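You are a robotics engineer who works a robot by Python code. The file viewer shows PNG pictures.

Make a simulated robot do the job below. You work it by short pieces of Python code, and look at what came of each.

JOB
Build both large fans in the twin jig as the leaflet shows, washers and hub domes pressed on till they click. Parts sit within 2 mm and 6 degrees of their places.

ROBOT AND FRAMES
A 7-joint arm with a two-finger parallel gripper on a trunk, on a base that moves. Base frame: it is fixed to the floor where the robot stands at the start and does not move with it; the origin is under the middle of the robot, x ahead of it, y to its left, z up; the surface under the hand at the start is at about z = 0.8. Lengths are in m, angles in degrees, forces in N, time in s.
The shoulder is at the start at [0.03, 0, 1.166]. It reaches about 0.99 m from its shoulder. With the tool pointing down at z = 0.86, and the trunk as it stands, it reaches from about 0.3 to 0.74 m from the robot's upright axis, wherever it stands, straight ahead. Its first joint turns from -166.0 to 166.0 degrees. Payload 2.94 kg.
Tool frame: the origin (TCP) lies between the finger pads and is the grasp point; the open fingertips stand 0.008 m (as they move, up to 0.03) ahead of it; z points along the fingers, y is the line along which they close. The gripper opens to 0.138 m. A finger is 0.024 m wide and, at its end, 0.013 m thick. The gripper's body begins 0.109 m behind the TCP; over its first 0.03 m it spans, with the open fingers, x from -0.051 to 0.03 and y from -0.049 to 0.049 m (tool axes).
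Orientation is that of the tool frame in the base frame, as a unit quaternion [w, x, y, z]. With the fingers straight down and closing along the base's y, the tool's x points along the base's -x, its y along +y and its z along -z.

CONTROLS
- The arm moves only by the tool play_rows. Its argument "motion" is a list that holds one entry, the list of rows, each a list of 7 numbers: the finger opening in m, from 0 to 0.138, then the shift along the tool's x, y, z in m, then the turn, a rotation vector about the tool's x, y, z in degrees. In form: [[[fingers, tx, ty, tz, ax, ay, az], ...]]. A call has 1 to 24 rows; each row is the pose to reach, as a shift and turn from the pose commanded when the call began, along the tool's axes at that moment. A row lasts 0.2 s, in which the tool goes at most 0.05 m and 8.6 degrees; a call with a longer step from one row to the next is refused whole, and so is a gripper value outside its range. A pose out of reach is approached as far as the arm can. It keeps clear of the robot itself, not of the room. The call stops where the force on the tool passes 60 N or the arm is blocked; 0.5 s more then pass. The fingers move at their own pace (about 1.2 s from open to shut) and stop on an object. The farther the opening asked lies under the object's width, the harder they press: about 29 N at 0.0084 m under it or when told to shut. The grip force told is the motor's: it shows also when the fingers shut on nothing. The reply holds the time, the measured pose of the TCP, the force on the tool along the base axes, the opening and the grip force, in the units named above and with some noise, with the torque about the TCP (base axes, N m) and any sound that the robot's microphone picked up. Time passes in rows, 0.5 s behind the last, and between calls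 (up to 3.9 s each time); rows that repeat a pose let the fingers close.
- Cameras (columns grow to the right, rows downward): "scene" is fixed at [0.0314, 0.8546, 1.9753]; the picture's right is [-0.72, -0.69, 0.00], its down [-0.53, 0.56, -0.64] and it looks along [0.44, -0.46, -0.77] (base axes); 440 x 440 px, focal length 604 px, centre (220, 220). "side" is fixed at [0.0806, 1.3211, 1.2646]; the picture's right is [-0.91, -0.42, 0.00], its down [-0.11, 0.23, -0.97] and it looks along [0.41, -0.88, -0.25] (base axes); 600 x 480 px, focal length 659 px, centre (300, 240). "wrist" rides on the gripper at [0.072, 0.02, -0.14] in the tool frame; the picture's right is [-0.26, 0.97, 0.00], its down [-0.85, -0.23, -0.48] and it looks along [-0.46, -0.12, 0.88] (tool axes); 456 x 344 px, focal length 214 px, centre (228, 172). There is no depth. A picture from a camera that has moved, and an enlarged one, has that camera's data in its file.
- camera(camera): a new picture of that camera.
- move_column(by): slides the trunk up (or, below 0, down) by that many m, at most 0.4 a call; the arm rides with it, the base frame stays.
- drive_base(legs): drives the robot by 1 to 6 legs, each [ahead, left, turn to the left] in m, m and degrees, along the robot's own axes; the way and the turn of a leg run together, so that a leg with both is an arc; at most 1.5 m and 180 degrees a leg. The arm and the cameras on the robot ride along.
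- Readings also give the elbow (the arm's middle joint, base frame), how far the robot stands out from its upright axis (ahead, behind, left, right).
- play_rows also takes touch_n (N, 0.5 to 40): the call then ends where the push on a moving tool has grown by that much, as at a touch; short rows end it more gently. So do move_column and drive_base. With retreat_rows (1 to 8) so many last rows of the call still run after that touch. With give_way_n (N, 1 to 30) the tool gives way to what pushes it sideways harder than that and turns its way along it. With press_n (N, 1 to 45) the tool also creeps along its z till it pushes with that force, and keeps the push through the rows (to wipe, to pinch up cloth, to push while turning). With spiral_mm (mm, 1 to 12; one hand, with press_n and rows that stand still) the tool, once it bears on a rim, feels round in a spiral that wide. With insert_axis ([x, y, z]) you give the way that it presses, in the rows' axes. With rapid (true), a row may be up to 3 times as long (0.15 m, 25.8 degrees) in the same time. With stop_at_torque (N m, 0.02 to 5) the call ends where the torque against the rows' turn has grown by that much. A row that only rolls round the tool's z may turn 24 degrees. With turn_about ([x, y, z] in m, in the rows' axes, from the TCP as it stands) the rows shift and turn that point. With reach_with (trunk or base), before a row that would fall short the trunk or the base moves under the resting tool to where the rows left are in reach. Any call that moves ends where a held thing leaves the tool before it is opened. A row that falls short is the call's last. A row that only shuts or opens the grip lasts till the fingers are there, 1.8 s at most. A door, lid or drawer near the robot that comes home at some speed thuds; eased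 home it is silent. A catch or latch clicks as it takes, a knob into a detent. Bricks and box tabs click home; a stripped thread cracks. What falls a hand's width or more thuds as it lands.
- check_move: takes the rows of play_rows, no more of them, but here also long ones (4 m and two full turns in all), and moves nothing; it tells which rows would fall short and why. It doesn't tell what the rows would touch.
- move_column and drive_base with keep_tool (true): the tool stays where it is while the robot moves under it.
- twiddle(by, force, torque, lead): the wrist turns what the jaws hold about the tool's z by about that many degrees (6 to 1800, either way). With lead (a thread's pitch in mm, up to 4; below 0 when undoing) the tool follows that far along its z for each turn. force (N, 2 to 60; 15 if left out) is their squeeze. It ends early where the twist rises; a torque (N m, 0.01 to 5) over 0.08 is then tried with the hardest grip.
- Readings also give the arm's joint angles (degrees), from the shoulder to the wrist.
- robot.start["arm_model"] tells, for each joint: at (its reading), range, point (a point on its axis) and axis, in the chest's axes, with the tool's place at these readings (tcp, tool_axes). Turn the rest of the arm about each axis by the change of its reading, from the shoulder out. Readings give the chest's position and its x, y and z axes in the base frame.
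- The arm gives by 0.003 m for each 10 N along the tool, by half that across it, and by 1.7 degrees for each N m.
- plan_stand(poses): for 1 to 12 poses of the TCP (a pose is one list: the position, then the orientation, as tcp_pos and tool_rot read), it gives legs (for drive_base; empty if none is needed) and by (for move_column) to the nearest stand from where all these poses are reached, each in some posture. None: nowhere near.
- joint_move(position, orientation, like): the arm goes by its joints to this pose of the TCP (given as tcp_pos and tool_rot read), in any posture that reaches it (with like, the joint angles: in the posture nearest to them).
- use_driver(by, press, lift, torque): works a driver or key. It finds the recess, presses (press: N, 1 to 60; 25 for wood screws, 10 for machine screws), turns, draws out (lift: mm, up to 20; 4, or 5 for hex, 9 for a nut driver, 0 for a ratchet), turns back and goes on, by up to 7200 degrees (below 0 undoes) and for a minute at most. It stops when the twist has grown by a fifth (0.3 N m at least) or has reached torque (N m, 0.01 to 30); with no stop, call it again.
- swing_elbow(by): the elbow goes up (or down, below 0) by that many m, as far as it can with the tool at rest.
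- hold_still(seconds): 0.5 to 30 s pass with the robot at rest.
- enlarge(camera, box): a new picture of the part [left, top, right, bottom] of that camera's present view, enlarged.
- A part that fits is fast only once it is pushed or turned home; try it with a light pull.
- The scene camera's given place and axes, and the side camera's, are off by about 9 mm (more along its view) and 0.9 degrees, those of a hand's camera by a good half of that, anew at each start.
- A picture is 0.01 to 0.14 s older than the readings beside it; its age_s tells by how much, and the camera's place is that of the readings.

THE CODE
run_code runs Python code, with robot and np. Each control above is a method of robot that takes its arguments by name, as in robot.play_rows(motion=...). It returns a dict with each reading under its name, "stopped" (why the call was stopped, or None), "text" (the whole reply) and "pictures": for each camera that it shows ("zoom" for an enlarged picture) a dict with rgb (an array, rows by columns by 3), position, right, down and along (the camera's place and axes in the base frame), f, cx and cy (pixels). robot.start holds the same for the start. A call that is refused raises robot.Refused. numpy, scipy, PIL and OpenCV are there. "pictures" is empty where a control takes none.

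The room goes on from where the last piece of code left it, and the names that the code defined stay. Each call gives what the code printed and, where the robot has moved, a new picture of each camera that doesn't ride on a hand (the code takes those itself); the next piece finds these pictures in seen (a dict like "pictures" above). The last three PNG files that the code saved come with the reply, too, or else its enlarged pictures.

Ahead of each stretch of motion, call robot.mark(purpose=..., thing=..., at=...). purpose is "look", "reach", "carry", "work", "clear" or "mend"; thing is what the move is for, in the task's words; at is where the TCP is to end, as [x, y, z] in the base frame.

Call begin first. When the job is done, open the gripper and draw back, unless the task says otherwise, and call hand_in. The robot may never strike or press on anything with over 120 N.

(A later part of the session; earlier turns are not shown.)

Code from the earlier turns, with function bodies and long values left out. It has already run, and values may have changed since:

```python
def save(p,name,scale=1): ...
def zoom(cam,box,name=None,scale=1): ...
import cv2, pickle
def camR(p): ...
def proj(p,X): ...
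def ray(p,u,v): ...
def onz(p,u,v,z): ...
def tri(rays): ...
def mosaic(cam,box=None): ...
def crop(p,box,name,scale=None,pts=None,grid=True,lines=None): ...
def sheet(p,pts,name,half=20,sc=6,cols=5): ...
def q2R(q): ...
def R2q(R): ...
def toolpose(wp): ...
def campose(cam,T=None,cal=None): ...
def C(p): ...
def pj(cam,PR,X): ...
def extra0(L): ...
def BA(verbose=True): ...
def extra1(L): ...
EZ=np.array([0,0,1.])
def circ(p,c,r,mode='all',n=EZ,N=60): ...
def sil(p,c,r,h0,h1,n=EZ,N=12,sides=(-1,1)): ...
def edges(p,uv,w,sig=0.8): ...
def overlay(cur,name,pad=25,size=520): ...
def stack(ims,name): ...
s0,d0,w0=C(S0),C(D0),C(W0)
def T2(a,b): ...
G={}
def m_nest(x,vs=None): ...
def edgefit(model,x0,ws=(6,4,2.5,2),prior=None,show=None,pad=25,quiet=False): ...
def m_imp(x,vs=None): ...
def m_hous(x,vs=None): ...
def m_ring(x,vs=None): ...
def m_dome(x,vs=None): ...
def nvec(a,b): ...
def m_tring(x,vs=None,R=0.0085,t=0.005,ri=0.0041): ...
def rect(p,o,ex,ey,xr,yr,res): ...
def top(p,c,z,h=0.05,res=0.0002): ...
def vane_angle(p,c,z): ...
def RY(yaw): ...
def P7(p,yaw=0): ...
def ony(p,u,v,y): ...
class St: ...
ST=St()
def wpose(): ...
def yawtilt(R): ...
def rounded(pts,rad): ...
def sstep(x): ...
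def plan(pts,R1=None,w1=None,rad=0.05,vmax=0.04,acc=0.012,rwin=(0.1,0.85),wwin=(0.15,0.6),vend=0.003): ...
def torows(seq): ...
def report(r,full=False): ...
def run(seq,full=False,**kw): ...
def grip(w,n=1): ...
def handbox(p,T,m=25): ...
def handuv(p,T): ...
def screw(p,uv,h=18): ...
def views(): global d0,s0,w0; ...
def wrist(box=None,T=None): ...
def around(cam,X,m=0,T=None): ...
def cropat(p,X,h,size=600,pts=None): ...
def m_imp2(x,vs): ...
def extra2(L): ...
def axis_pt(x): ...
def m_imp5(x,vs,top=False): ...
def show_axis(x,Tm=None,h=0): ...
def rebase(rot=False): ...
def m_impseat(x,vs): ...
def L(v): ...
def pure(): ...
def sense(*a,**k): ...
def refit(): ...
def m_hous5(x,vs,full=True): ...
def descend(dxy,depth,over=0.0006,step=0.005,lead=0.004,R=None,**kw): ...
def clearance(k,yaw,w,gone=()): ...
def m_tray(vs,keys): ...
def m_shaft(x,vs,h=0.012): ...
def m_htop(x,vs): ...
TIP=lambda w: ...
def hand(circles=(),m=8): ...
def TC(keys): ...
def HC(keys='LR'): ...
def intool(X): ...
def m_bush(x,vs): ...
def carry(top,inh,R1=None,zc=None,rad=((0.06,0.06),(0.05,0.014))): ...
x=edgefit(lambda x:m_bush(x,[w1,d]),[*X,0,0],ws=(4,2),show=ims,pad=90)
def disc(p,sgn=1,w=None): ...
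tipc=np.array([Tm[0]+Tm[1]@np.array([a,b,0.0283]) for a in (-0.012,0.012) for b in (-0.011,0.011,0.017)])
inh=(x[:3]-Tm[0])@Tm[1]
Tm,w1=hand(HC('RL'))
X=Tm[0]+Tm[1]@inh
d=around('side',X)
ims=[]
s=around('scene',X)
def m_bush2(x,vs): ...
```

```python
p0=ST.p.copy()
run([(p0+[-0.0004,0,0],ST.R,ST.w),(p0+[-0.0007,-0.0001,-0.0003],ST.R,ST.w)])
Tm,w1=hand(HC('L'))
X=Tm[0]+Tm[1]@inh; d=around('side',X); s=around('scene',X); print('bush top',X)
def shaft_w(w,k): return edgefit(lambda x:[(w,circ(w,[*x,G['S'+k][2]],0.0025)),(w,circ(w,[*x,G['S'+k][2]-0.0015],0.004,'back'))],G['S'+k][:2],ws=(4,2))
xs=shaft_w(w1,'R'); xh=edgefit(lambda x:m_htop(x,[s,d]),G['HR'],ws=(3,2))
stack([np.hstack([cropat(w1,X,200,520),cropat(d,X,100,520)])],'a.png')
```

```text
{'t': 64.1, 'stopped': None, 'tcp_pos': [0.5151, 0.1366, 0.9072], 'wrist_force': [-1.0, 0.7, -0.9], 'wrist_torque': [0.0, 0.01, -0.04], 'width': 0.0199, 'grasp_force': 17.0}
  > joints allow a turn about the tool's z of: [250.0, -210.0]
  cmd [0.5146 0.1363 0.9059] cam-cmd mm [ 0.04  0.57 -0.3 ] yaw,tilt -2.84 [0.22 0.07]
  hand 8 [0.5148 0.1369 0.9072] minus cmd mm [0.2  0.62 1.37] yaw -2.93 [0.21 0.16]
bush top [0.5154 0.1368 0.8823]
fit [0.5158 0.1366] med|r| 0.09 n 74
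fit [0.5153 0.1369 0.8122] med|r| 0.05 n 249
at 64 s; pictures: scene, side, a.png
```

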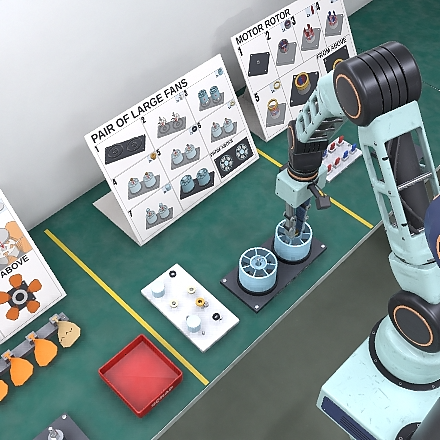

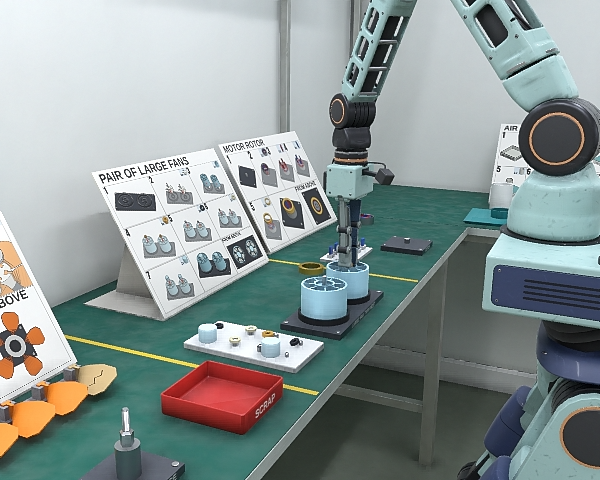

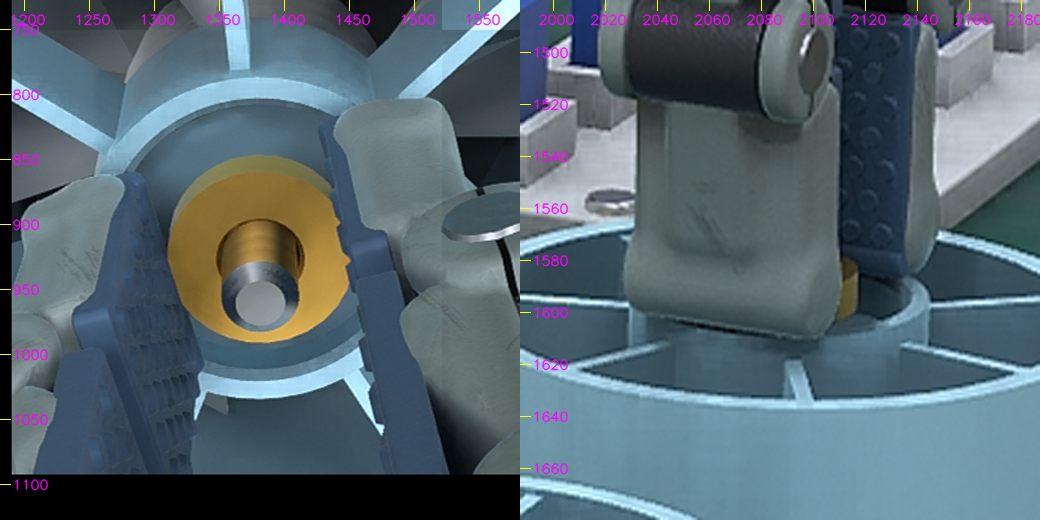

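```python
G['HR']=xh; G['SR'][:2]=xs
robot.mark(purpose='clear',thing='brass bush for the right fan',at=L(ST.p))
grip(0.034)
Tm,w1=hand(HC('LR'))
X=np.array([*G['HR'][:2],0.8767]); d=around('side',X); s=around('scene',X)
stack([np.hstack([cropat(w1,X,200,520,circ(w1,X,0.01)),cropat(d,X,100,520,circ(d,X,0.01,N=30)),cropat(s,X,100,520)])],'a.png')
```

```text
{'t': 64.9, 'stopped': None, 'tcp_pos': [0.515, 0.1366, 0.9076], 'wrist_force': [0.0, -0.2, 1.5], 'wrist_torque': [-0.01, 0.02, -0.02], 'width': 0.0343, 'grasp_force': 0.1}
  > mean force: [0.41, -0.52, 0.92]
  > joints allow a turn about the tool's z of: [250.0, -210.0]
  cmd [0.5146 0.1363 0.9059] cam-cmd mm [-0.04  0.59  0.11] yaw,tilt -2.84 [0.22 0.06]
  hand 8 [0.5148 0.137  0.9072] minus cmd mm [0.15 0.66 1.39] yaw -2.95 [0.24 0.06]
at 65 s; pictures: scene, side, a.png
```

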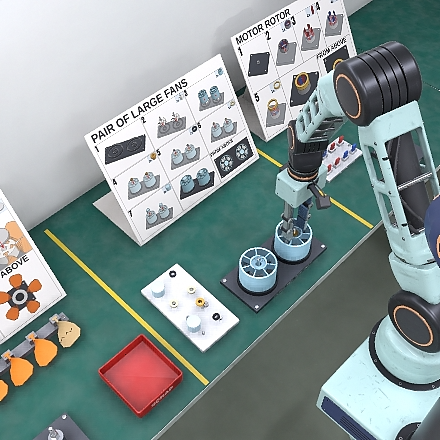

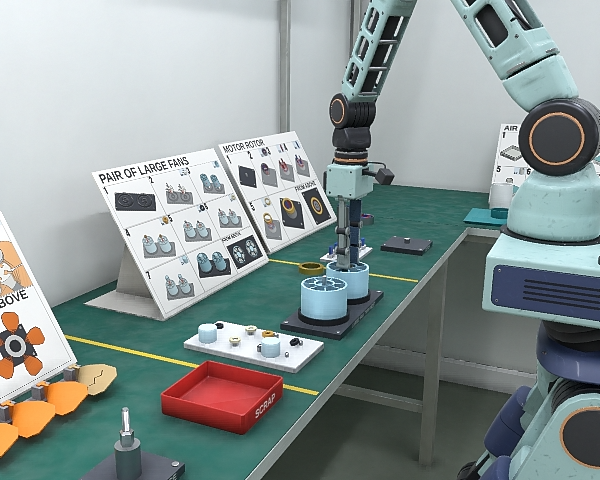

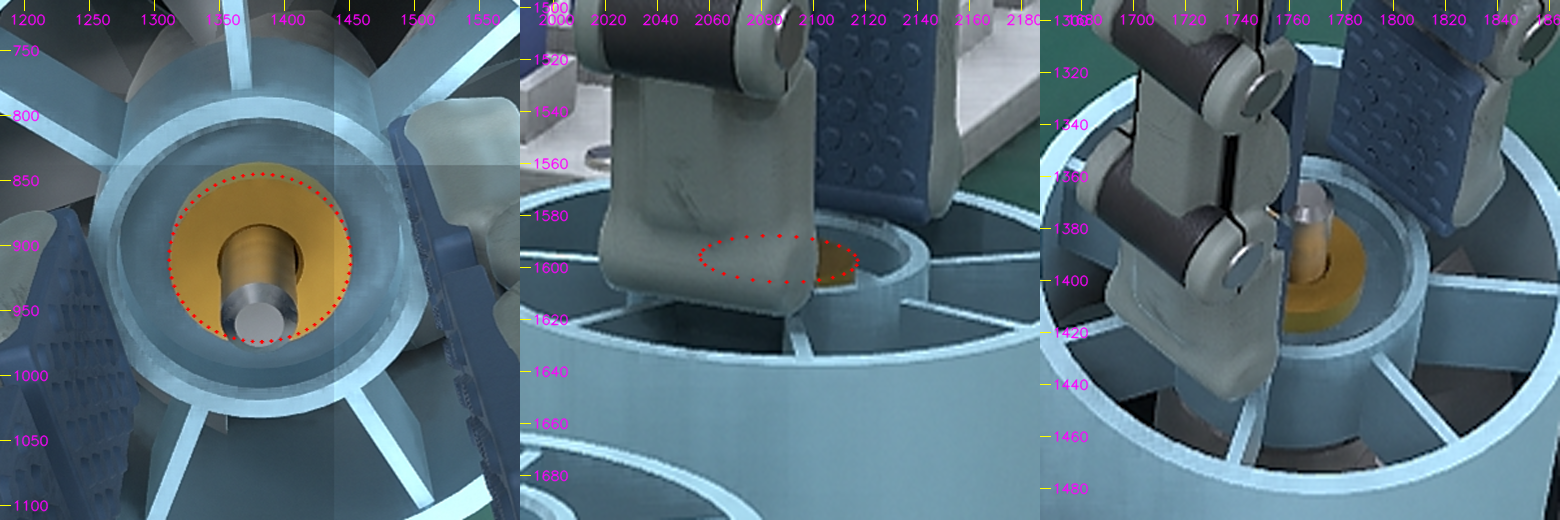

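```python
def reach(tg,R1=None,w1=None,zc=0.945,rad=((0.022,0.04),(0.07,0.05)),**kw):
    return run(plan([[ST.p[0],ST.p[1],zc],[tg[0],tg[1],zc-0.005],tg],R1,w1,rad=list(rad),vmax=0.038,acc=0.009,vend=0.002,**kw))
tg=np.array([*G['b2'][:2],G['b2'][2]+0.0291+0.008])
robot.mark(purpose='reach',thing='brass bush for the left fan',at=L([*G['b2'][:2],0.849]))
reach(tg,RY(32.5))
Tm,w1=hand(TC(['b2','w1','w2'])+[(G['d2'][:3],0.0148)]); print('bush top in tool',intool(G['b2'][:3]))
w2=wrist([130,30,330,200])
crop(w2,[780,180,1980,1200],'a.png',0.7,np.vstack([proj(w2,x) for p,x in m_tray([w2],['b2','w1','w2','d2'])+m_tring(G['s2'],[w2])]))
WB2=w2
```

```text
{'t': 68.4, 'stopped': None, 'tcp_pos': [0.5603, 0.3985, 0.8617], 'wrist_force': [-0.5, -0.2, -0.5], 'wrist_torque': [0.0, -0.04, 0.03], 'width': 0.0343, 'grasp_force': 0.1}
  > joints allow a turn about the tool's z of: [240.0, -210.0]
  cmd [0.5593 0.3974 0.8622] cam-cmd mm [ 0.75 -0.18 -2.22] yaw,tilt 32.29 [0.11 0.07]
  hand 8 [0.5602 0.3978 0.8613] minus cmd mm [ 0.96  0.41 -0.8 ] yaw 32.34 [0.16 0.08]
bush top in tool [ 0.92  0.16 36.3 ]
at 68 s; pictures: scene, side, a.png
```

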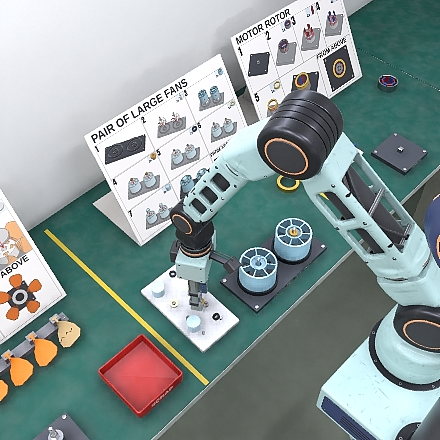

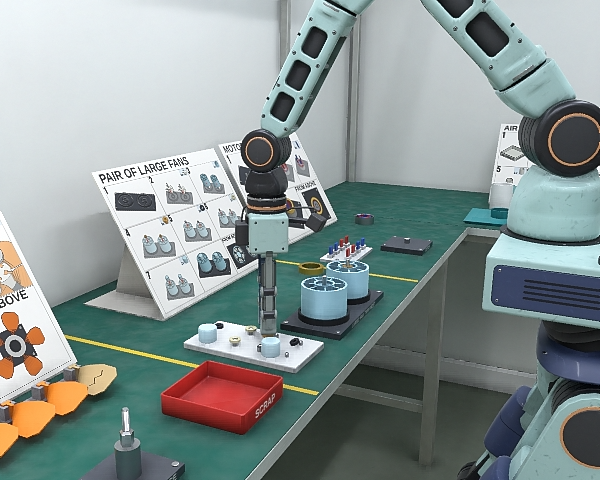

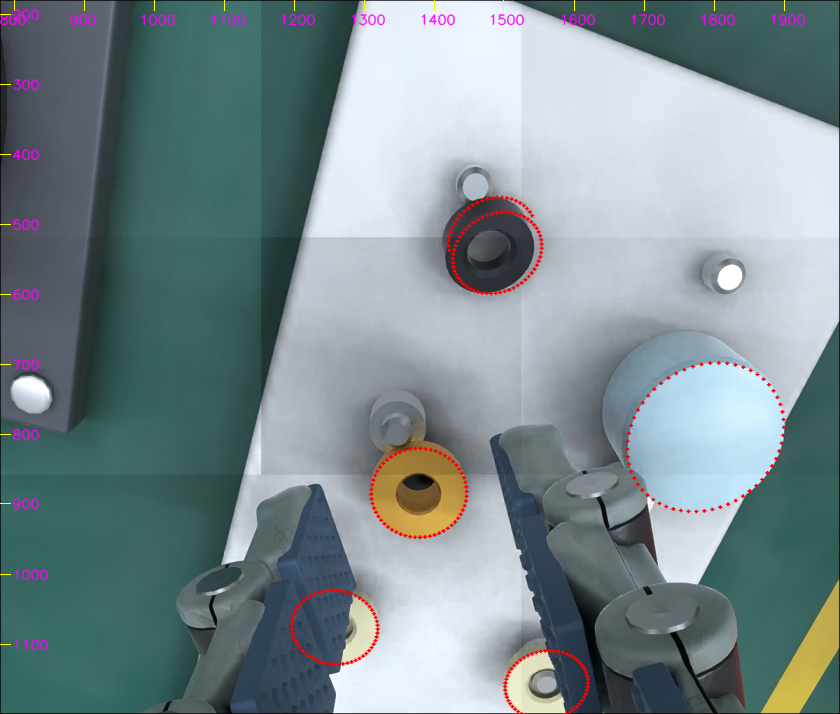

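```python
ims=[]
G['s2']=edgefit(lambda x:m_tring(x,[s0,d0,WB2]),[0.5096,0.3966,0.8179,0.004,0.0026],ws=(5,3,2),show=ims,pad=15)
n=nvec(*G['s2'][3:]*100); print('tilt',np.degrees(np.arccos(n[2])),'azim',np.degrees(np.arctan2(n[1],n[0])))
tg=np.array([*G['b2'][:2],G['b2'][2]-0.0044+TIP(0.02)])+[-0.0003,-0.0003,0]
seq=plan([tg],vmax=0.006,acc=0.004,vend=0.0015); seq.append((tg,ST.R,0.0135))
run(seq)
Tm,w1=hand(TC(['w2'])+[(G['d2'][:3],0.0148)])
X=G['b2'][:3]
x=edgefit(lambda x:m_bush([*x,X[2],0,0],[w1]),X[:2],ws=(4,2),show=ims,pad=70); print('bush top in tool',intool([*x,X[2]])); stack([np.hstack(ims)],'a.png')
inh=intool([*x,X[2]])/1e3
```

```text
fit [0.5098 0.3963 0.8176 0.004  0.0025] med|r| 0.03 n 247
tilt 25.104171241850388 azim 31.70101445217114
{'t': 70.2, 'stopped': None, 'tcp_pos': [0.5595, 0.3976, 0.8496], 'wrist_force': [0.0, -0.9, 0.6], 'wrist_torque': [-0.02, 0.02, -0.02], 'width': 0.0194, 'grasp_force': 16.3}
  > joints allow a turn about the tool's z of: [240.0, -210.0]
  cmd [0.559  0.3971 0.849 ] cam-cmd mm [-0.06  0.36  0.94] yaw,tilt 32.47 [0.13 0.1 ]
  hand 8 [0.5595 0.3976 0.8493] minus cmd mm [0.48 0.54 0.33] yaw 32.49 [0.16 0.13]
fit [0.5596 0.3976] med|r| 0.23 n 60
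bush top in tool [-0.21 -0.13 24.24]
at 70 s; pictures: scene, side
```

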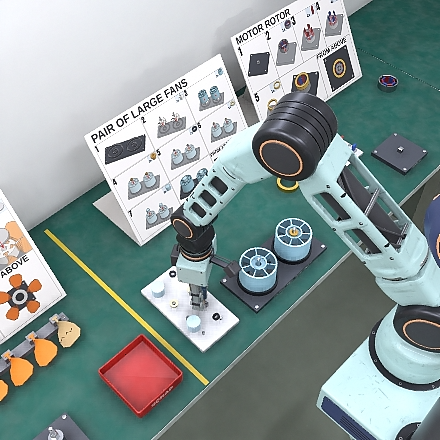

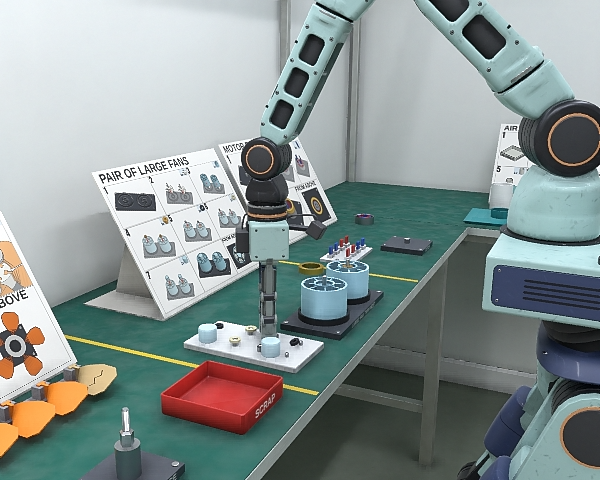

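```python
ST.p[1]+=0.0004
robot.mark(purpose='carry',thing='brass bush for the left fan',at=L([*G['SL'][:2],0.906]))
aim=np.r_[(G['SL'][:2]+G['HL'][:2])/2,G['SL'][2]]
carry(aim+[0,0,0.013+0.004],inh,rad=((0.06,0.05),(0.045,0.014)))
Tm,w1=hand(HC('RL'))
X=Tm[0]+Tm[1]@inh; d=around('side',X); ims=[]
x=edgefit(lambda x:m_bush(x,[w1,d]),[*X,0,0],ws=(4,2),show=ims,pad=90,prior=lambda x:[x[3]/2e-4,x[4]/2e-4]); show_axis(x,Tm); print('off aim',(x[:3]-nvec(*x[3:]*100)*0.013-aim)*1e3)
stack(ims,'b.png')
```

```text
{'t': 73.2, 'stopped': None, 'tcp_pos': [0.517, 0.2569, 0.9333], 'wrist_force': [0.0, -0.1, 0.2], 'wrist_torque': [0.0, -0.01, -0.02], 'width': 0.0194, 'grasp_force': 16.2}
  > joints allow a turn about the tool's z of: [270.0, -190.0]
  cmd [0.5154 0.2572 0.9331] cam-cmd mm [ 0.77 -0.67 -0.59] yaw,tilt 32.36 [0.02 0.07]
  hand 8 [0.5161 0.2571 0.9332] minus cmd mm [ 0.66 -0.11  0.05] yaw 32.28 [0.19 0.09]
fit [ 0.5163  0.2571  0.9091 -0.     -0.    ] med|r| 0.39 n 109
  centre [0.5163 0.2571 0.9091] tilt deg [-0.23 -0.05] ('in tool', array([-0.25, -0.04, 24.04]))
off aim [ 0.6192 -0.0442  4.2467]
at 73 s; pictures: scene, side, b.png
```

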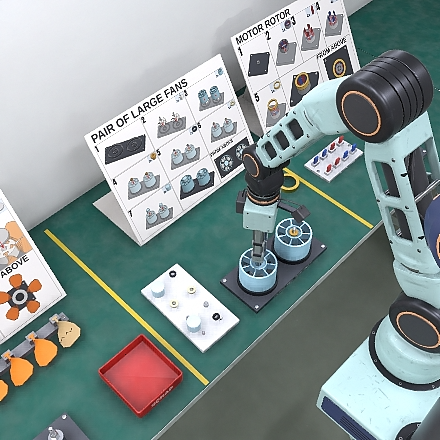

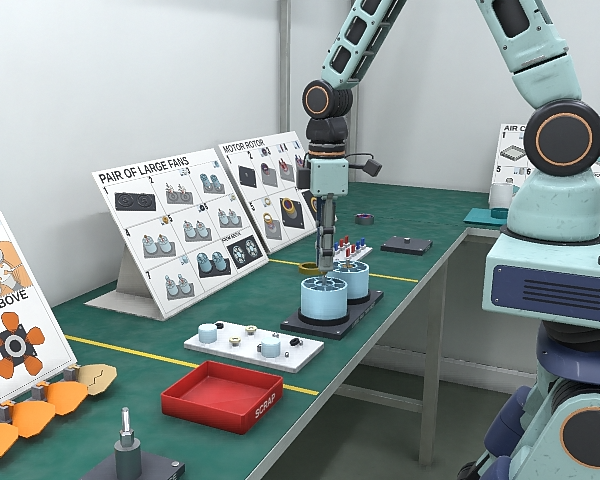

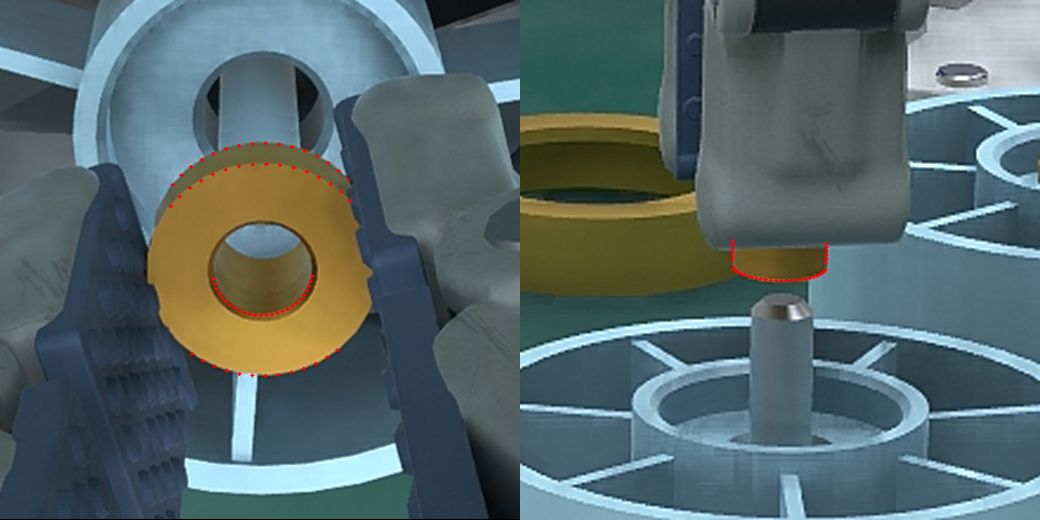

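```python
inh=(x[:3]-Tm[0])@Tm[1]
descend([-0.0003,0.0],Tm[0][2]-0.9054,over=0,step=0.004,lead=0.003,touch_n=6)
Tm,w1=hand(HC('R'))
X=Tm[0]+Tm[1]@inh; d=around('side',X); s=around('scene',X); print('bush top',X)
xs=shaft_w(w1,'L'); xh=edgefit(lambda x:m_htop(x,[s,d]),G['HL'],ws=(3,2))
stack([np.hstack([cropat(w1,X,200,520),cropat(d,X,100,520)])],'c.png')
```

```text
{'t': 75.4, 'stopped': None, 'tcp_pos': [0.5144, 0.2585, 0.9074], 'wrist_force': [-0.2, -0.5, -0.5], 'wrist_torque': [-0.05, -0.03, 0.02], 'width': 0.0194, 'grasp_force': 16.2}
  > joints allow a turn about the tool's z of: [270.0, -190.0]
  cmd [0.5151 0.2572 0.9053] cam-cmd mm [-0.72 -0.21  0.63] yaw,tilt 32.24 [0.08 0.07]
  hand 8 [0.5147 0.2573 0.9066] minus cmd mm [-0.4   0.13  1.3 ] yaw 32.2 [0.12 0.08]
bush top [0.5149 0.2574 0.8826]
fit [0.515  0.2576] med|r| 0.10 n 85
fit [0.5152 0.2574 0.8122] med|r| 0.05 n 261
at 75 s; pictures: scene, side, c.png
```

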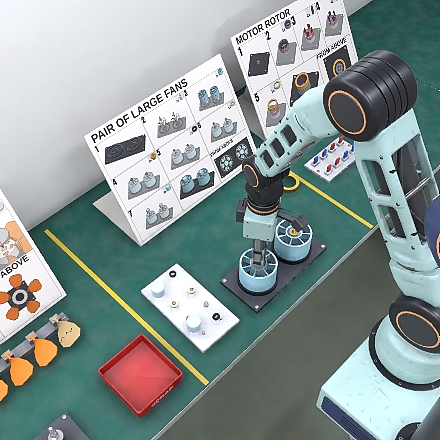

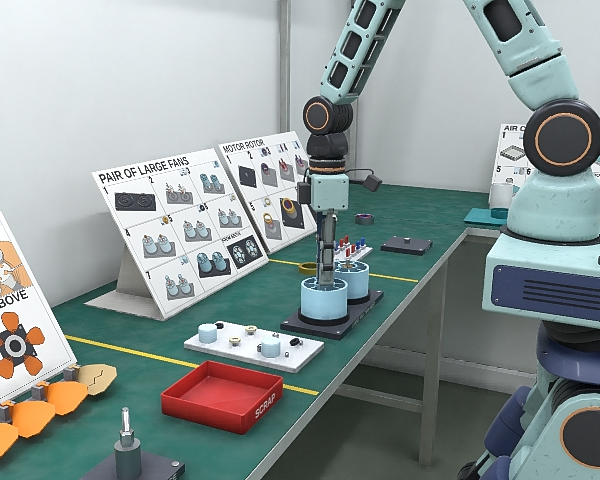

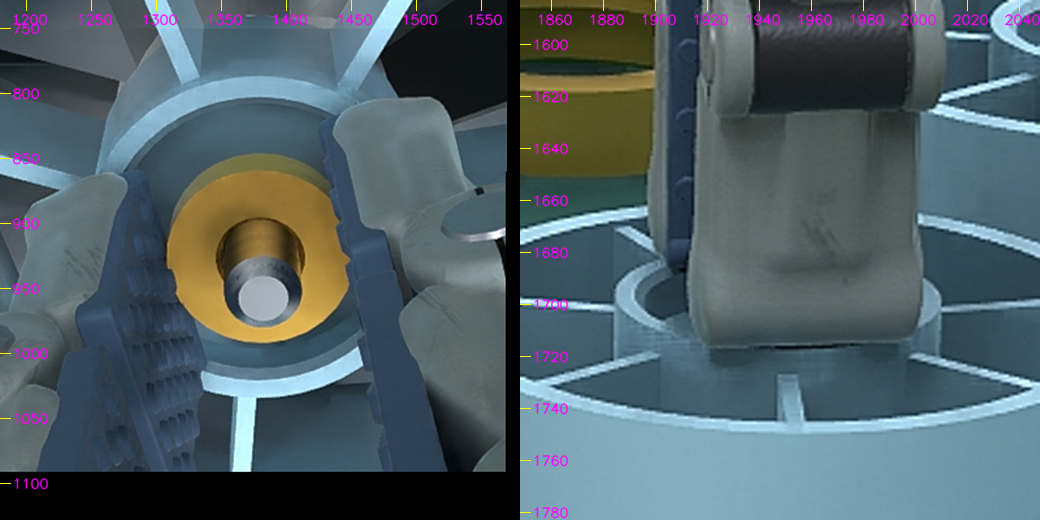

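```python
G['HL']=xh; G['SL'][:2]=xs
robot.mark(purpose='clear',thing='brass bush for the left fan',at=L(ST.p))
grip(0.031)
Tm,w1=hand(HC('LR'))
X=np.array([*G['HL'][:2],0.8767]); d=around('side',X); s=around('scene',X); ims=[]
xb=edgefit(lambda x:[(w1,circ(w1,x,0.01,(-150,150)))],X,ws=(4,2),show=ims,pad=80)
stack([np.hstack(ims+[cropat(s,X,100,520)])],'d.png')
```

```text
{'t': 76.4, 'stopped': None, 'tcp_pos': [0.5142, 0.2587, 0.9079], 'wrist_force': [0.2, 1.0, 1.9], 'wrist_torque': [-0.04, 0.0, -0.04], 'width': 0.0307, 'grasp_force': 0.5}
  > mean force: [0.01, -0.15, 1.32]
  > joints allow a turn about the tool's z of: [270.0, -190.0]
  cmd [0.5151 0.2572 0.9053] cam-cmd mm [0.66 1.03 0.49] yaw,tilt 32.35 [0.11 0.06]
  hand 8 [0.5144 0.2576 0.9072] minus cmd mm [-0.78  0.37  1.86] yaw 32.25 [0.13 0.12]
fit [0.5154 0.257  0.8776] med|r| 0.08 n 49
at 76 s; pictures: scene, side, d.png
```

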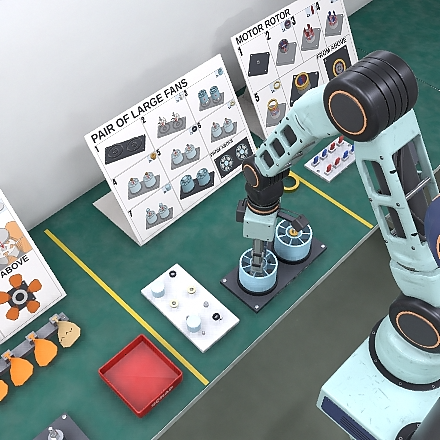

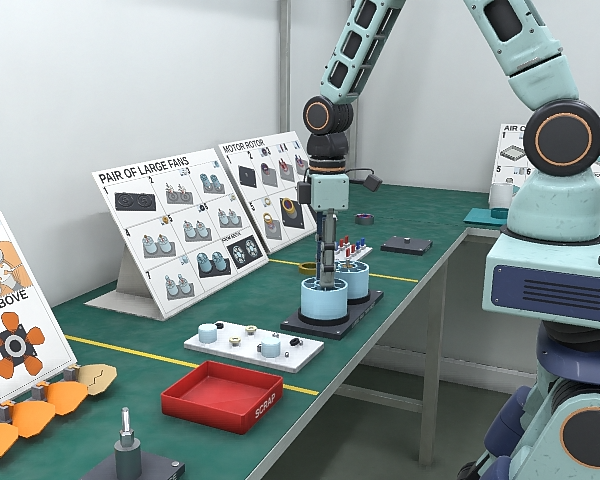

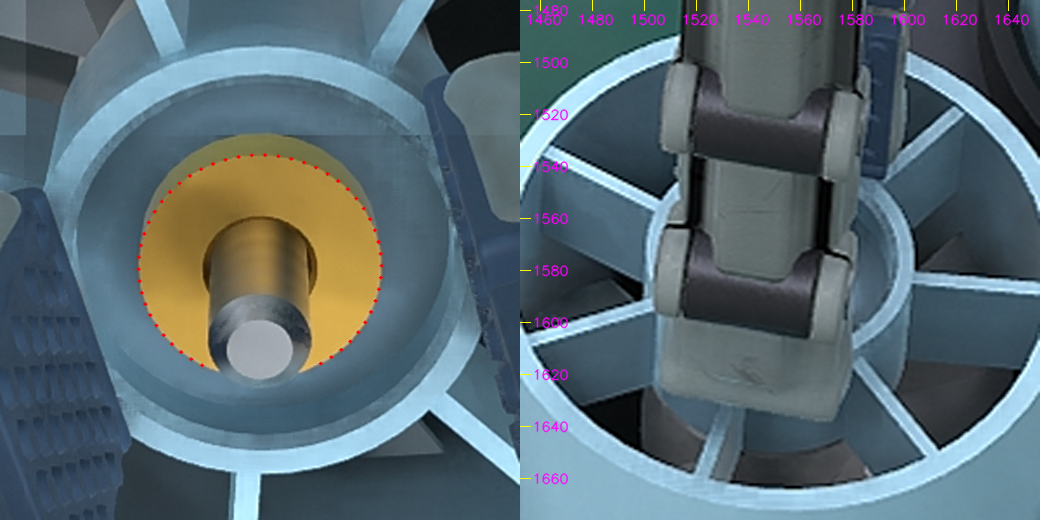

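```python
n2=nvec(*G['s2'][3:]*100); c2=G['s2'][:3].copy()
yy=np.cross(EZ,n2); yy/=np.linalg.norm(yy); zz=-n2; RT=np.stack([np.cross(yy,zz),yy,zz],1); print(RT,yawtilt(RT))
inh=np.array([-0.006,0,0.0274]); tg2=c2-RT@inh
robot.mark(purpose='reach',thing='black spacer for the right fan',at=L(tg2))
pre=tg2+[0,0,0.014]
seq=plan([[ST.p[0],ST.p[1],0.945],[pre[0],pre[1],0.935],pre],RT,0.028,rad=[(0.02,0.04),(0.05,0.045)],vmax=0.035,acc=0.009,vend=0.002,rwin=(0.15,0.85))
print(robot.check_move(motion=[torows(seq)])['text'])
run(seq)
Tm,w1=hand([(G['d2'][:3],0.0148)]+TC(['w2']))
d=around('side',c2); ims=[]
x=edgefit(lambda x:m_tring(x,[w1,d]),G['s2'],ws=(4,2),show=ims,pad=110); print('spacer in tool',intool(x[:3]),'after descent',intool(c2+[0,0,0.014]))
s=C(mosaic('scene',[230,210,320,300])); d=C(mosaic('side',[285,240,385,320]))
stack(ims+[np.hstack([cropat(s,G['SL'],150,520),cropat(d,(G['SL']+G['SR'])/2,150,520)])],'a.png')
```

```text
[[-0.7704 -0.5255 -0.361 ]
 [-0.4758  0.8508 -0.2229]
 [ 0.4243  0.     -0.9055]] (np.float64(31.701014452171147), array([20.6818, 12.7739]))
every row is in reach
{'t': 79.3, 'stopped': None, 'tcp_pos': [0.5149, 0.3992, 0.86], 'wrist_force': [0.3, -0.4, 0.5], 'wrist_torque': [0.0, 0.0, 0.04], 'width': 0.0277, 'grasp_force': 0.1}
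  > joints allow a turn about the tool's z of: [230.0, -210.0]
  cmd [0.5151 0.3995 0.859 ] cam-cmd mm [ 0.78 -0.53 -0.05] yaw,tilt 31.55 [20.75 12.81]
  hand 8 [0.5158 0.3993 0.8592] minus cmd mm [ 0.73 -0.21  0.19] yaw 31.57 [20.87 12.84]
fit [0.51   0.3962 0.8175 0.004  0.0025] med|r| 0.22 n 147
spacer in tool [-11.83   0.36  40.52] after descent [-5.73  0.56 27.77]
at 79 s; pictures: scene, side, a.png
```

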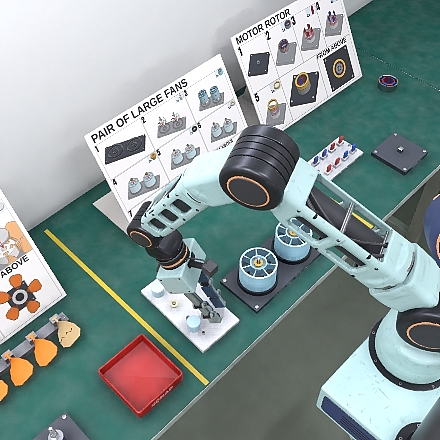

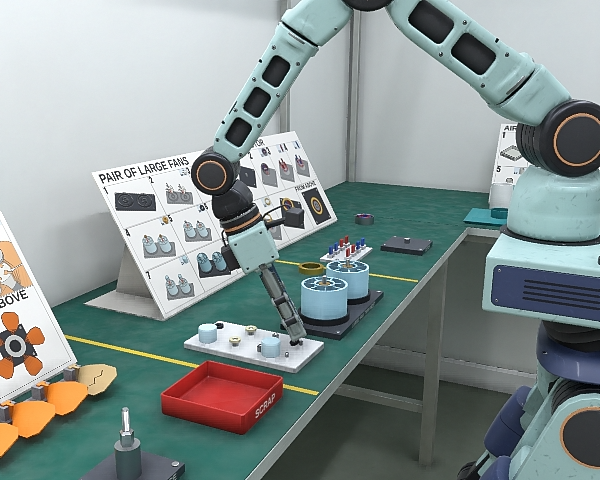

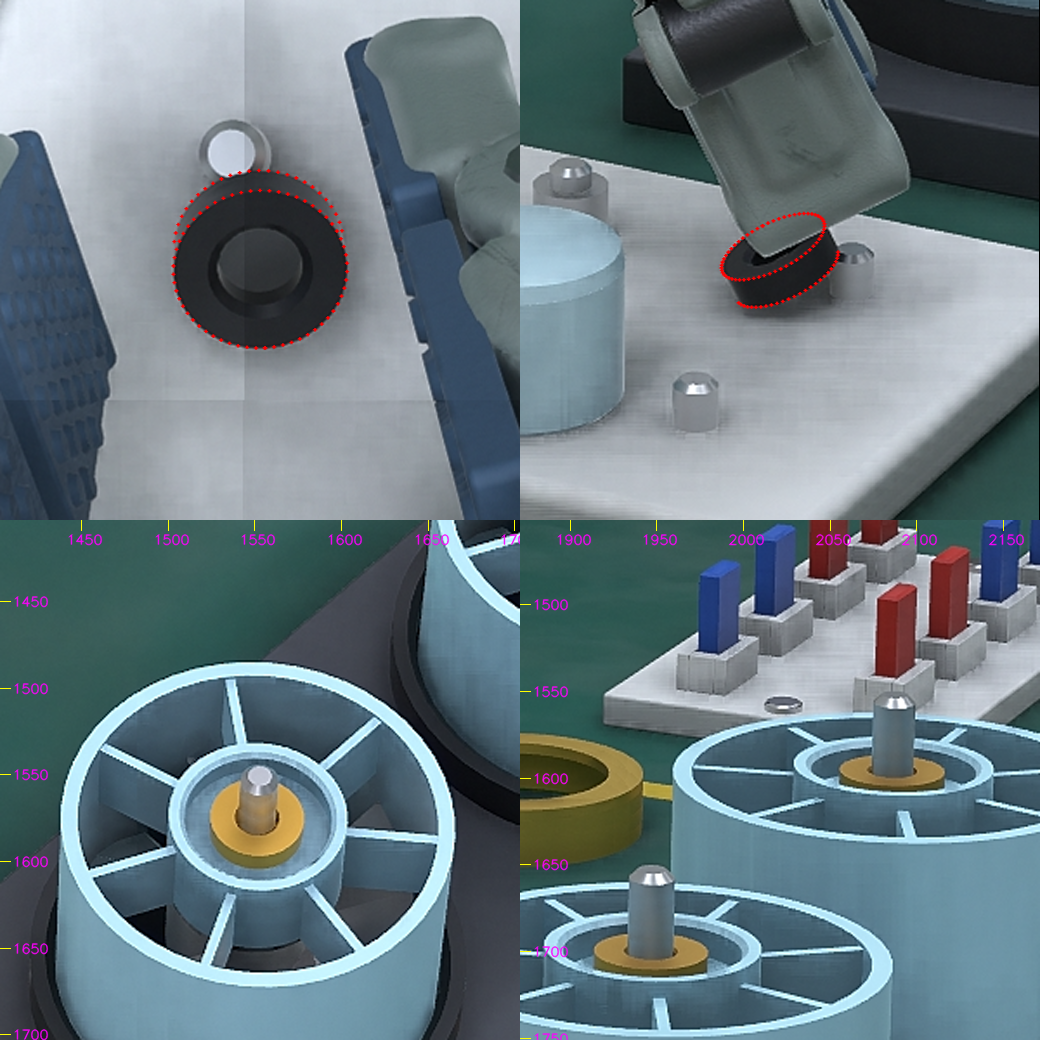

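```python
for k in 'LR':
    G['H'+k]=edgefit(lambda x:m_htop(x,[s,d]),G['H'+k],ws=(3,2))
    G['S'+k]=edgefit(lambda x:m_shaft(x,[s,d]),G['S'+k],ws=(3,2))
    G['B'+k]=edgefit(lambda x:[(p,circ(p,x,0.01,(-140,140))) for p in (s,d)],[*G['H'+k][:2],0.877],ws=(3,2))
run(plan([tg2+[-0.0004,0.0003,-0.0005]],vmax=0.006,acc=0.004,vend=0.0015))
Tm,w1=hand([(G['d2'][:3],0.0148)]+TC(['w2']))
d=around('side',c2); ims=[]
x=edgefit(lambda x:m_tring([*x,c2[2],*G['s2'][3:]],[w1]) if False else m_tring(np.r_[x,c2[2],G['s2'][3:]],[w1]),c2[:2],ws=(4,2),show=ims,pad=110); print('spacer in tool',intool([*x,c2[2]]),intool(c2))
stack([np.hstack(ims+[cropat(d,c2,100,520)])],'b.png')
```

```text
fit [0.5152 0.2572 0.8122] med|r| 0.01 n 280
fit [0.5157 0.257  0.8919] med|r| 0.18 n 68
fit [0.5156 0.2571 0.877 ] med|r| 0.01 n 92
fit [0.5153 0.1371 0.8122] med|r| 0.05 n 237
fit [0.5145 0.1399 0.8929] med|r| 0.23 n 39
fit [0.5155 0.1371 0.877 ] med|r| 0.03 n 74
{'t': 80.4, 'stopped': None, 'tcp_pos': [0.5156, 0.3998, 0.8458], 'wrist_force': [0.3, 0.0, 0.8], 'wrist_torque': [-0.01, -0.02, -0.01], 'width': 0.0277, 'grasp_force': 0.1}
  > joints allow a turn about the tool's z of: [230.0, -210.0]
  cmd [0.5147 0.3998 0.8445] cam-cmd mm [-0.44 -0.14  0.71] yaw,tilt 31.42 [20.91 12.78]
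  hand 8 [0.5145 0.4003 0.8459] minus cmd mm [-0.15  0.44  1.46] yaw 31.27 [20.97 12.7 ]
fit [0.5095 0.3966] med|r| 0.08 n 82
spacer in tool [-6.48 -0.58 28.26] [-6.6  -0.98 28.21]
at 80 s; pictures: scene, side, b.png
```

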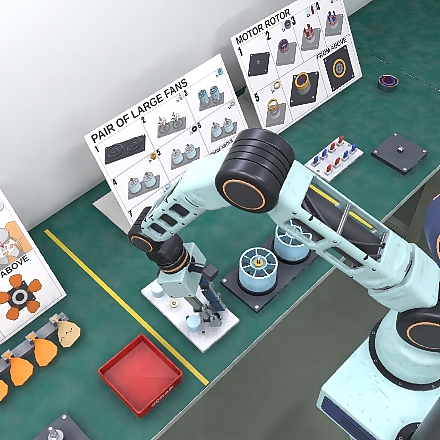

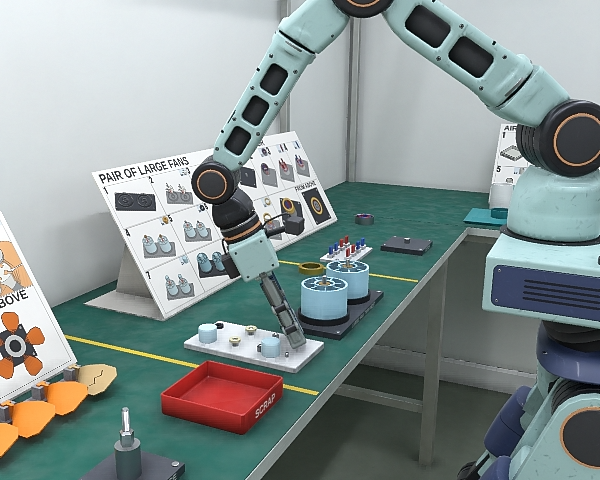

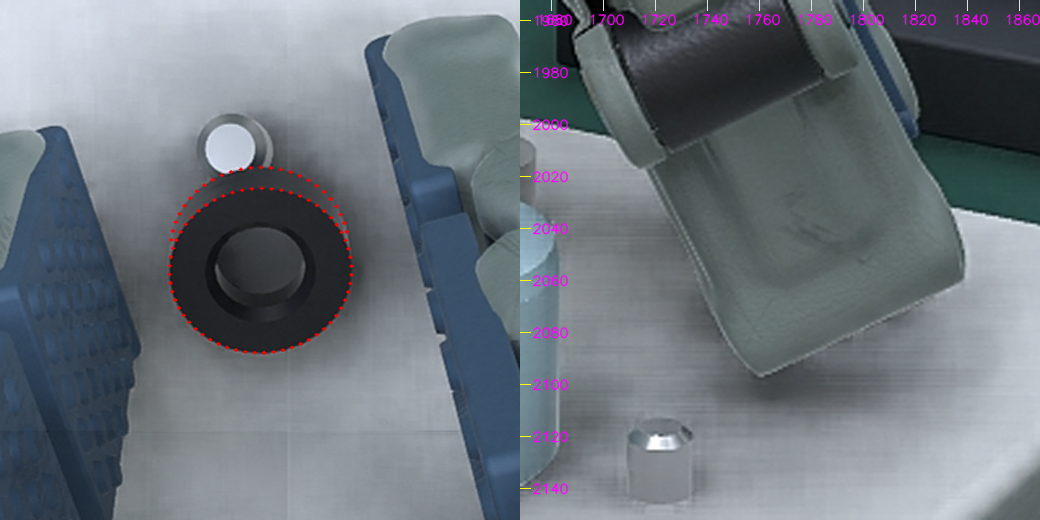

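```python
G['SR']=np.array([0.5157,0.1368,0.8919])
p1=ST.p+[0.0002,-0.0003,-0.0009]
run([(p1,ST.R,ST.w),(p1,ST.R,0.0095)])
Tm,w1=hand([(G['d2'][:3],0.0148)]+TC(['w2']))
def m_held(x,vs,R=0.0085,t=0.005,ri=0.0041,ch=0.001):
    c,n=axis_pt(x); out=[]  # c= top centre
    for p in vs:
        if p['cam']=='wrist': out+=[(p,circ(p,c,R,(-55,55),n)),(p,circ(p,c,R,(130,230),n)),(p,circ(p,c-n*t,R,(-55,55),n)),(p,circ(p,c-n*ch,ri,(-60,60),n)),(p,circ(p,c-n*ch,ri,(120,240),n))]
        else: out+=[(p,circ(p,c-n*t,R,(20,85),n))]
    return out
ims=[]; x=edgefit(lambda x:m_held(x,[w1]),np.r_[c2+n2*0.0025,G['s2'][3:]],ws=(4,2),show=ims,pad=70); show_axis(x,Tm); print('normal in tool deg',np.degrees(nvec(*x[3:]*100)@Tm[1]))
stack(ims,'c.png')
```

```text
{'t': 81.6, 'stopped': None, 'tcp_pos': [0.5167, 0.3994, 0.8449], 'wrist_force': [0.8, 0.6, 0.3], 'wrist_torque': [-0.02, 0.0, -0.03], 'width': 0.017, 'grasp_force': 21.6}
  > joints allow a turn about the tool's z of: [230.0, -210.0]
  cmd [0.5149 0.3995 0.8436] cam-cmd mm [ 0.77 -0.23  0.61] yaw,tilt 31.52 [20.82 12.73]
  hand 8 [0.5158 0.3993 0.8445] minus cmd mm [ 0.9  -0.28  0.97] yaw 31.49 [20.87 12.78]
fit [0.5114 0.397  0.8217 0.0031 0.0032] med|r| 0.15 n 84
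  centre [0.5114 0.397  0.8217] tilt deg [16.44 16.95] ('in tool', array([-5.32,  0.3 , 22.74]))
normal in tool deg [  1.6178   5.8659 -56.9717]
at 82 s; pictures: scene, side, c.png
```

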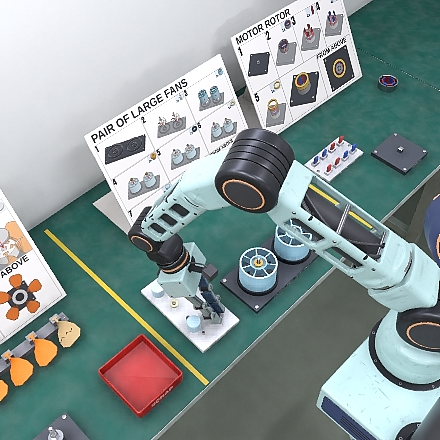

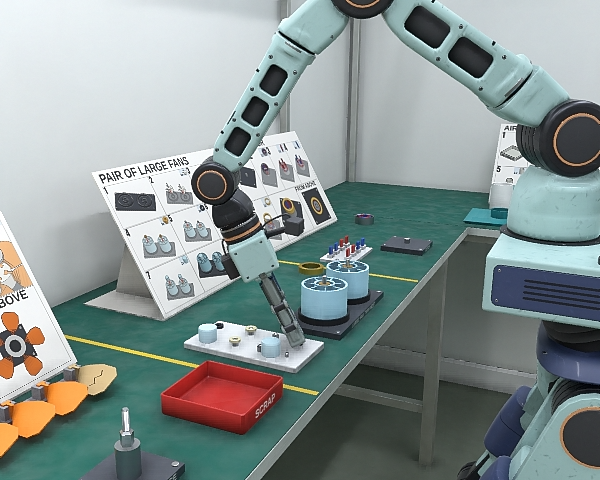

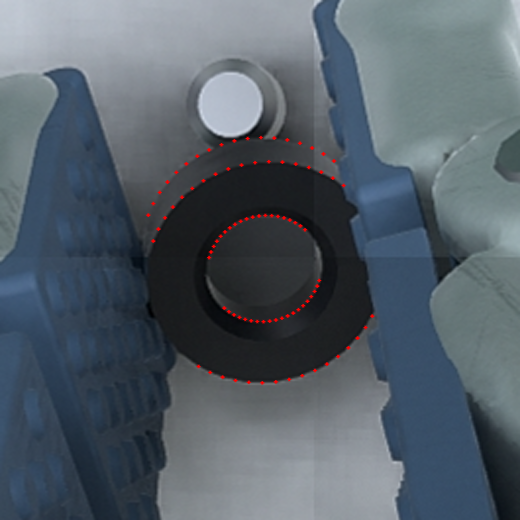

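```python
def m_sp(x,vs,R=0.0085,t=0.005,ri=0.0041,ch=0.0011,cb=0.0039,rc=0.0052):
    c,n=axis_pt(x); out=[]  # c= top centre
    for p in vs:
        if p['cam']=='wrist': out+=[(p,circ(p,c,R,(-55,55),n)),(p,circ(p,c,R,(130,230),n)),(p,circ(p,c-n*t,R,(-55,55),n)),(p,circ(p,c-n*ch,ri,(-60,60),n)),(p,circ(p,c-n*cb,ri,(125,235),n)),(p,circ(p,c,rc,'all',n,N=40))]
        else: out+=[(p,circ(p,c-n*t,R,(-60,85),n))]
    return out
inh=np.array([-0.0056,0,0.0246])
robot.mark(purpose='carry',thing='black spacer for the right fan',at=L([*G['SR'][:2],0.907]))
R1=RY(0); top_=G['SR']+[0,0,0.005+0.004]; tg=top_-R1@inh
run(plan([[ST.p[0],ST.p[1],0.952],[tg[0],tg[1],0.950],tg],R1,rad=[(0.06,0.05),(0.05,0.016)],vmax=0.035,acc=0.008,vend=0.002,rwin=(0.08,0.75)))
Tm,w1=hand(HC('RL'))
X=Tm[0]+Tm[1]@inh; d=around('side',X); s=around('scene',X)
def bright(p,g=0.5):
    q=dict(p); q['rgb']=cv2.LUT(p['rgb'],(255*(np.arange(256)/255)**g).astype('uint8')); return q
stack([np.hstack([cropat(bright(w1),X,100,600),cropat(bright(d),X,80,600)]),np.hstack([cropat(bright(s),X,80,600)])],'a.png')
```

```text
{'t': 85.2, 'stopped': None, 'tcp_pos': [0.5114, 0.1364, 0.9261], 'wrist_force': [-0.2, -0.4, 0.4], 'wrist_torque': [0.0, -0.05, 0.02], 'width': 0.017, 'grasp_force': 21.6}
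  > joints allow a turn about the tool's z of: [250.0, -210.0]
  cmd [0.5101 0.1368 0.9255] cam-cmd mm [ 2.38 -0.44  0.58] yaw,tilt 0.06 [ 0.18 -0.28]
  hand 8 [0.5107 0.1364 0.9269] minus cmd mm [ 0.62 -0.41  1.36] yaw 0.01 [ 0.23 -0.23]
at 85 s; pictures: scene, side, a.png
```

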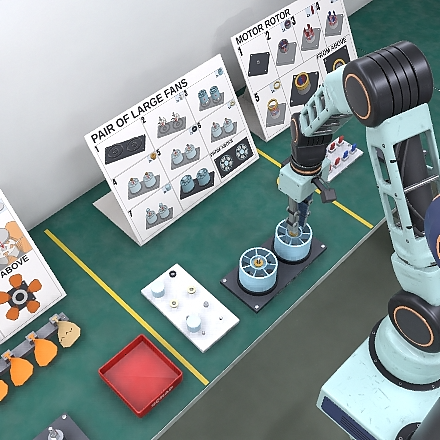

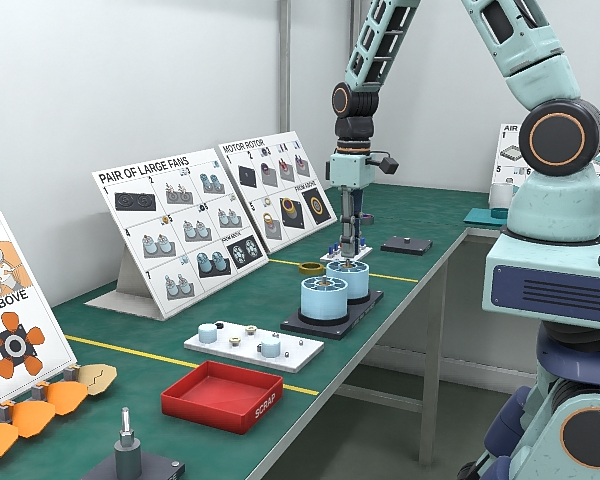

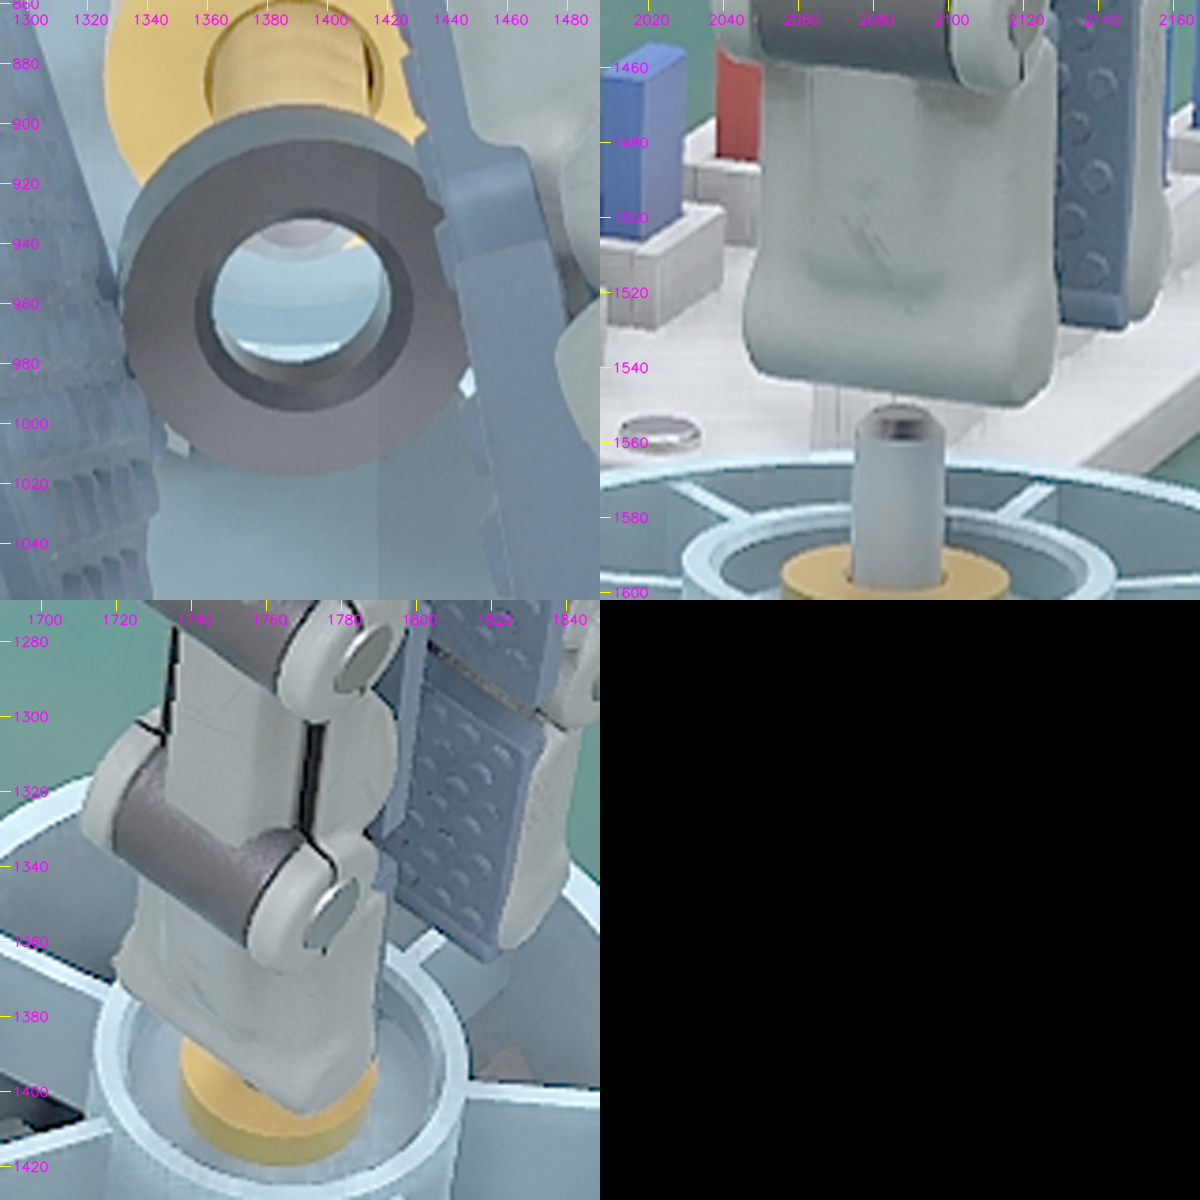

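```python
ims=[]; wb=bright(WB2); x0=np.r_[c2+n2*0.0025,G['s2'][3:]]
par=edgefit(lambda y:m_sp(np.r_[y[:2],x0[2:]],[wb],*y[2:]),[*x0[:2],0.0085,0.005,0.0043,0.001,0.004,0.0052],ws=(3,2,1.5),show=ims)
print(par[2:]*1e3)
SPP=par[2:]
wb=bright(w1)
x=edgefit(lambda x:m_sp(x,[wb],*SPP),np.r_[X,0,0.001],ws=(3,2,1.5),show=ims); show_axis(x,Tm); print('normal in tool deg',np.degrees(nvec(*x[3:]*100)@Tm[1]))
stack([np.hstack(ims)],'b.png')
xs=edgefit(lambda y:m_shaft(np.r_[y,0.8919],[d])+[(w1,q) for q in sil(w1,np.r_[y,0.8919],0.004,-0.014,-0.011)],G['SR'][:2],ws=(3,2))
```

```text
fit [0.5107 0.3969 0.0085 0.0051 0.0042 0.0011 0.0041 0.0051] med|r| 0.14 n 119
[8.4887 5.1267 4.1572 1.1353 4.0714 5.1099]
fit [ 0.5164  0.1367  0.9031 -0.0004  0.0011] med|r| 0.06 n 116
  centre [0.5164 0.1367 0.9031] tilt deg [-2.41  6.04] ('in tool', array([-5.81,  0.19, 23.77]))
normal in tool deg [  2.6342   6.2744 -56.8902]
fit [0.5157 0.1365] med|r| 0.42 n 58
at 85 s; pictures: b.png
```

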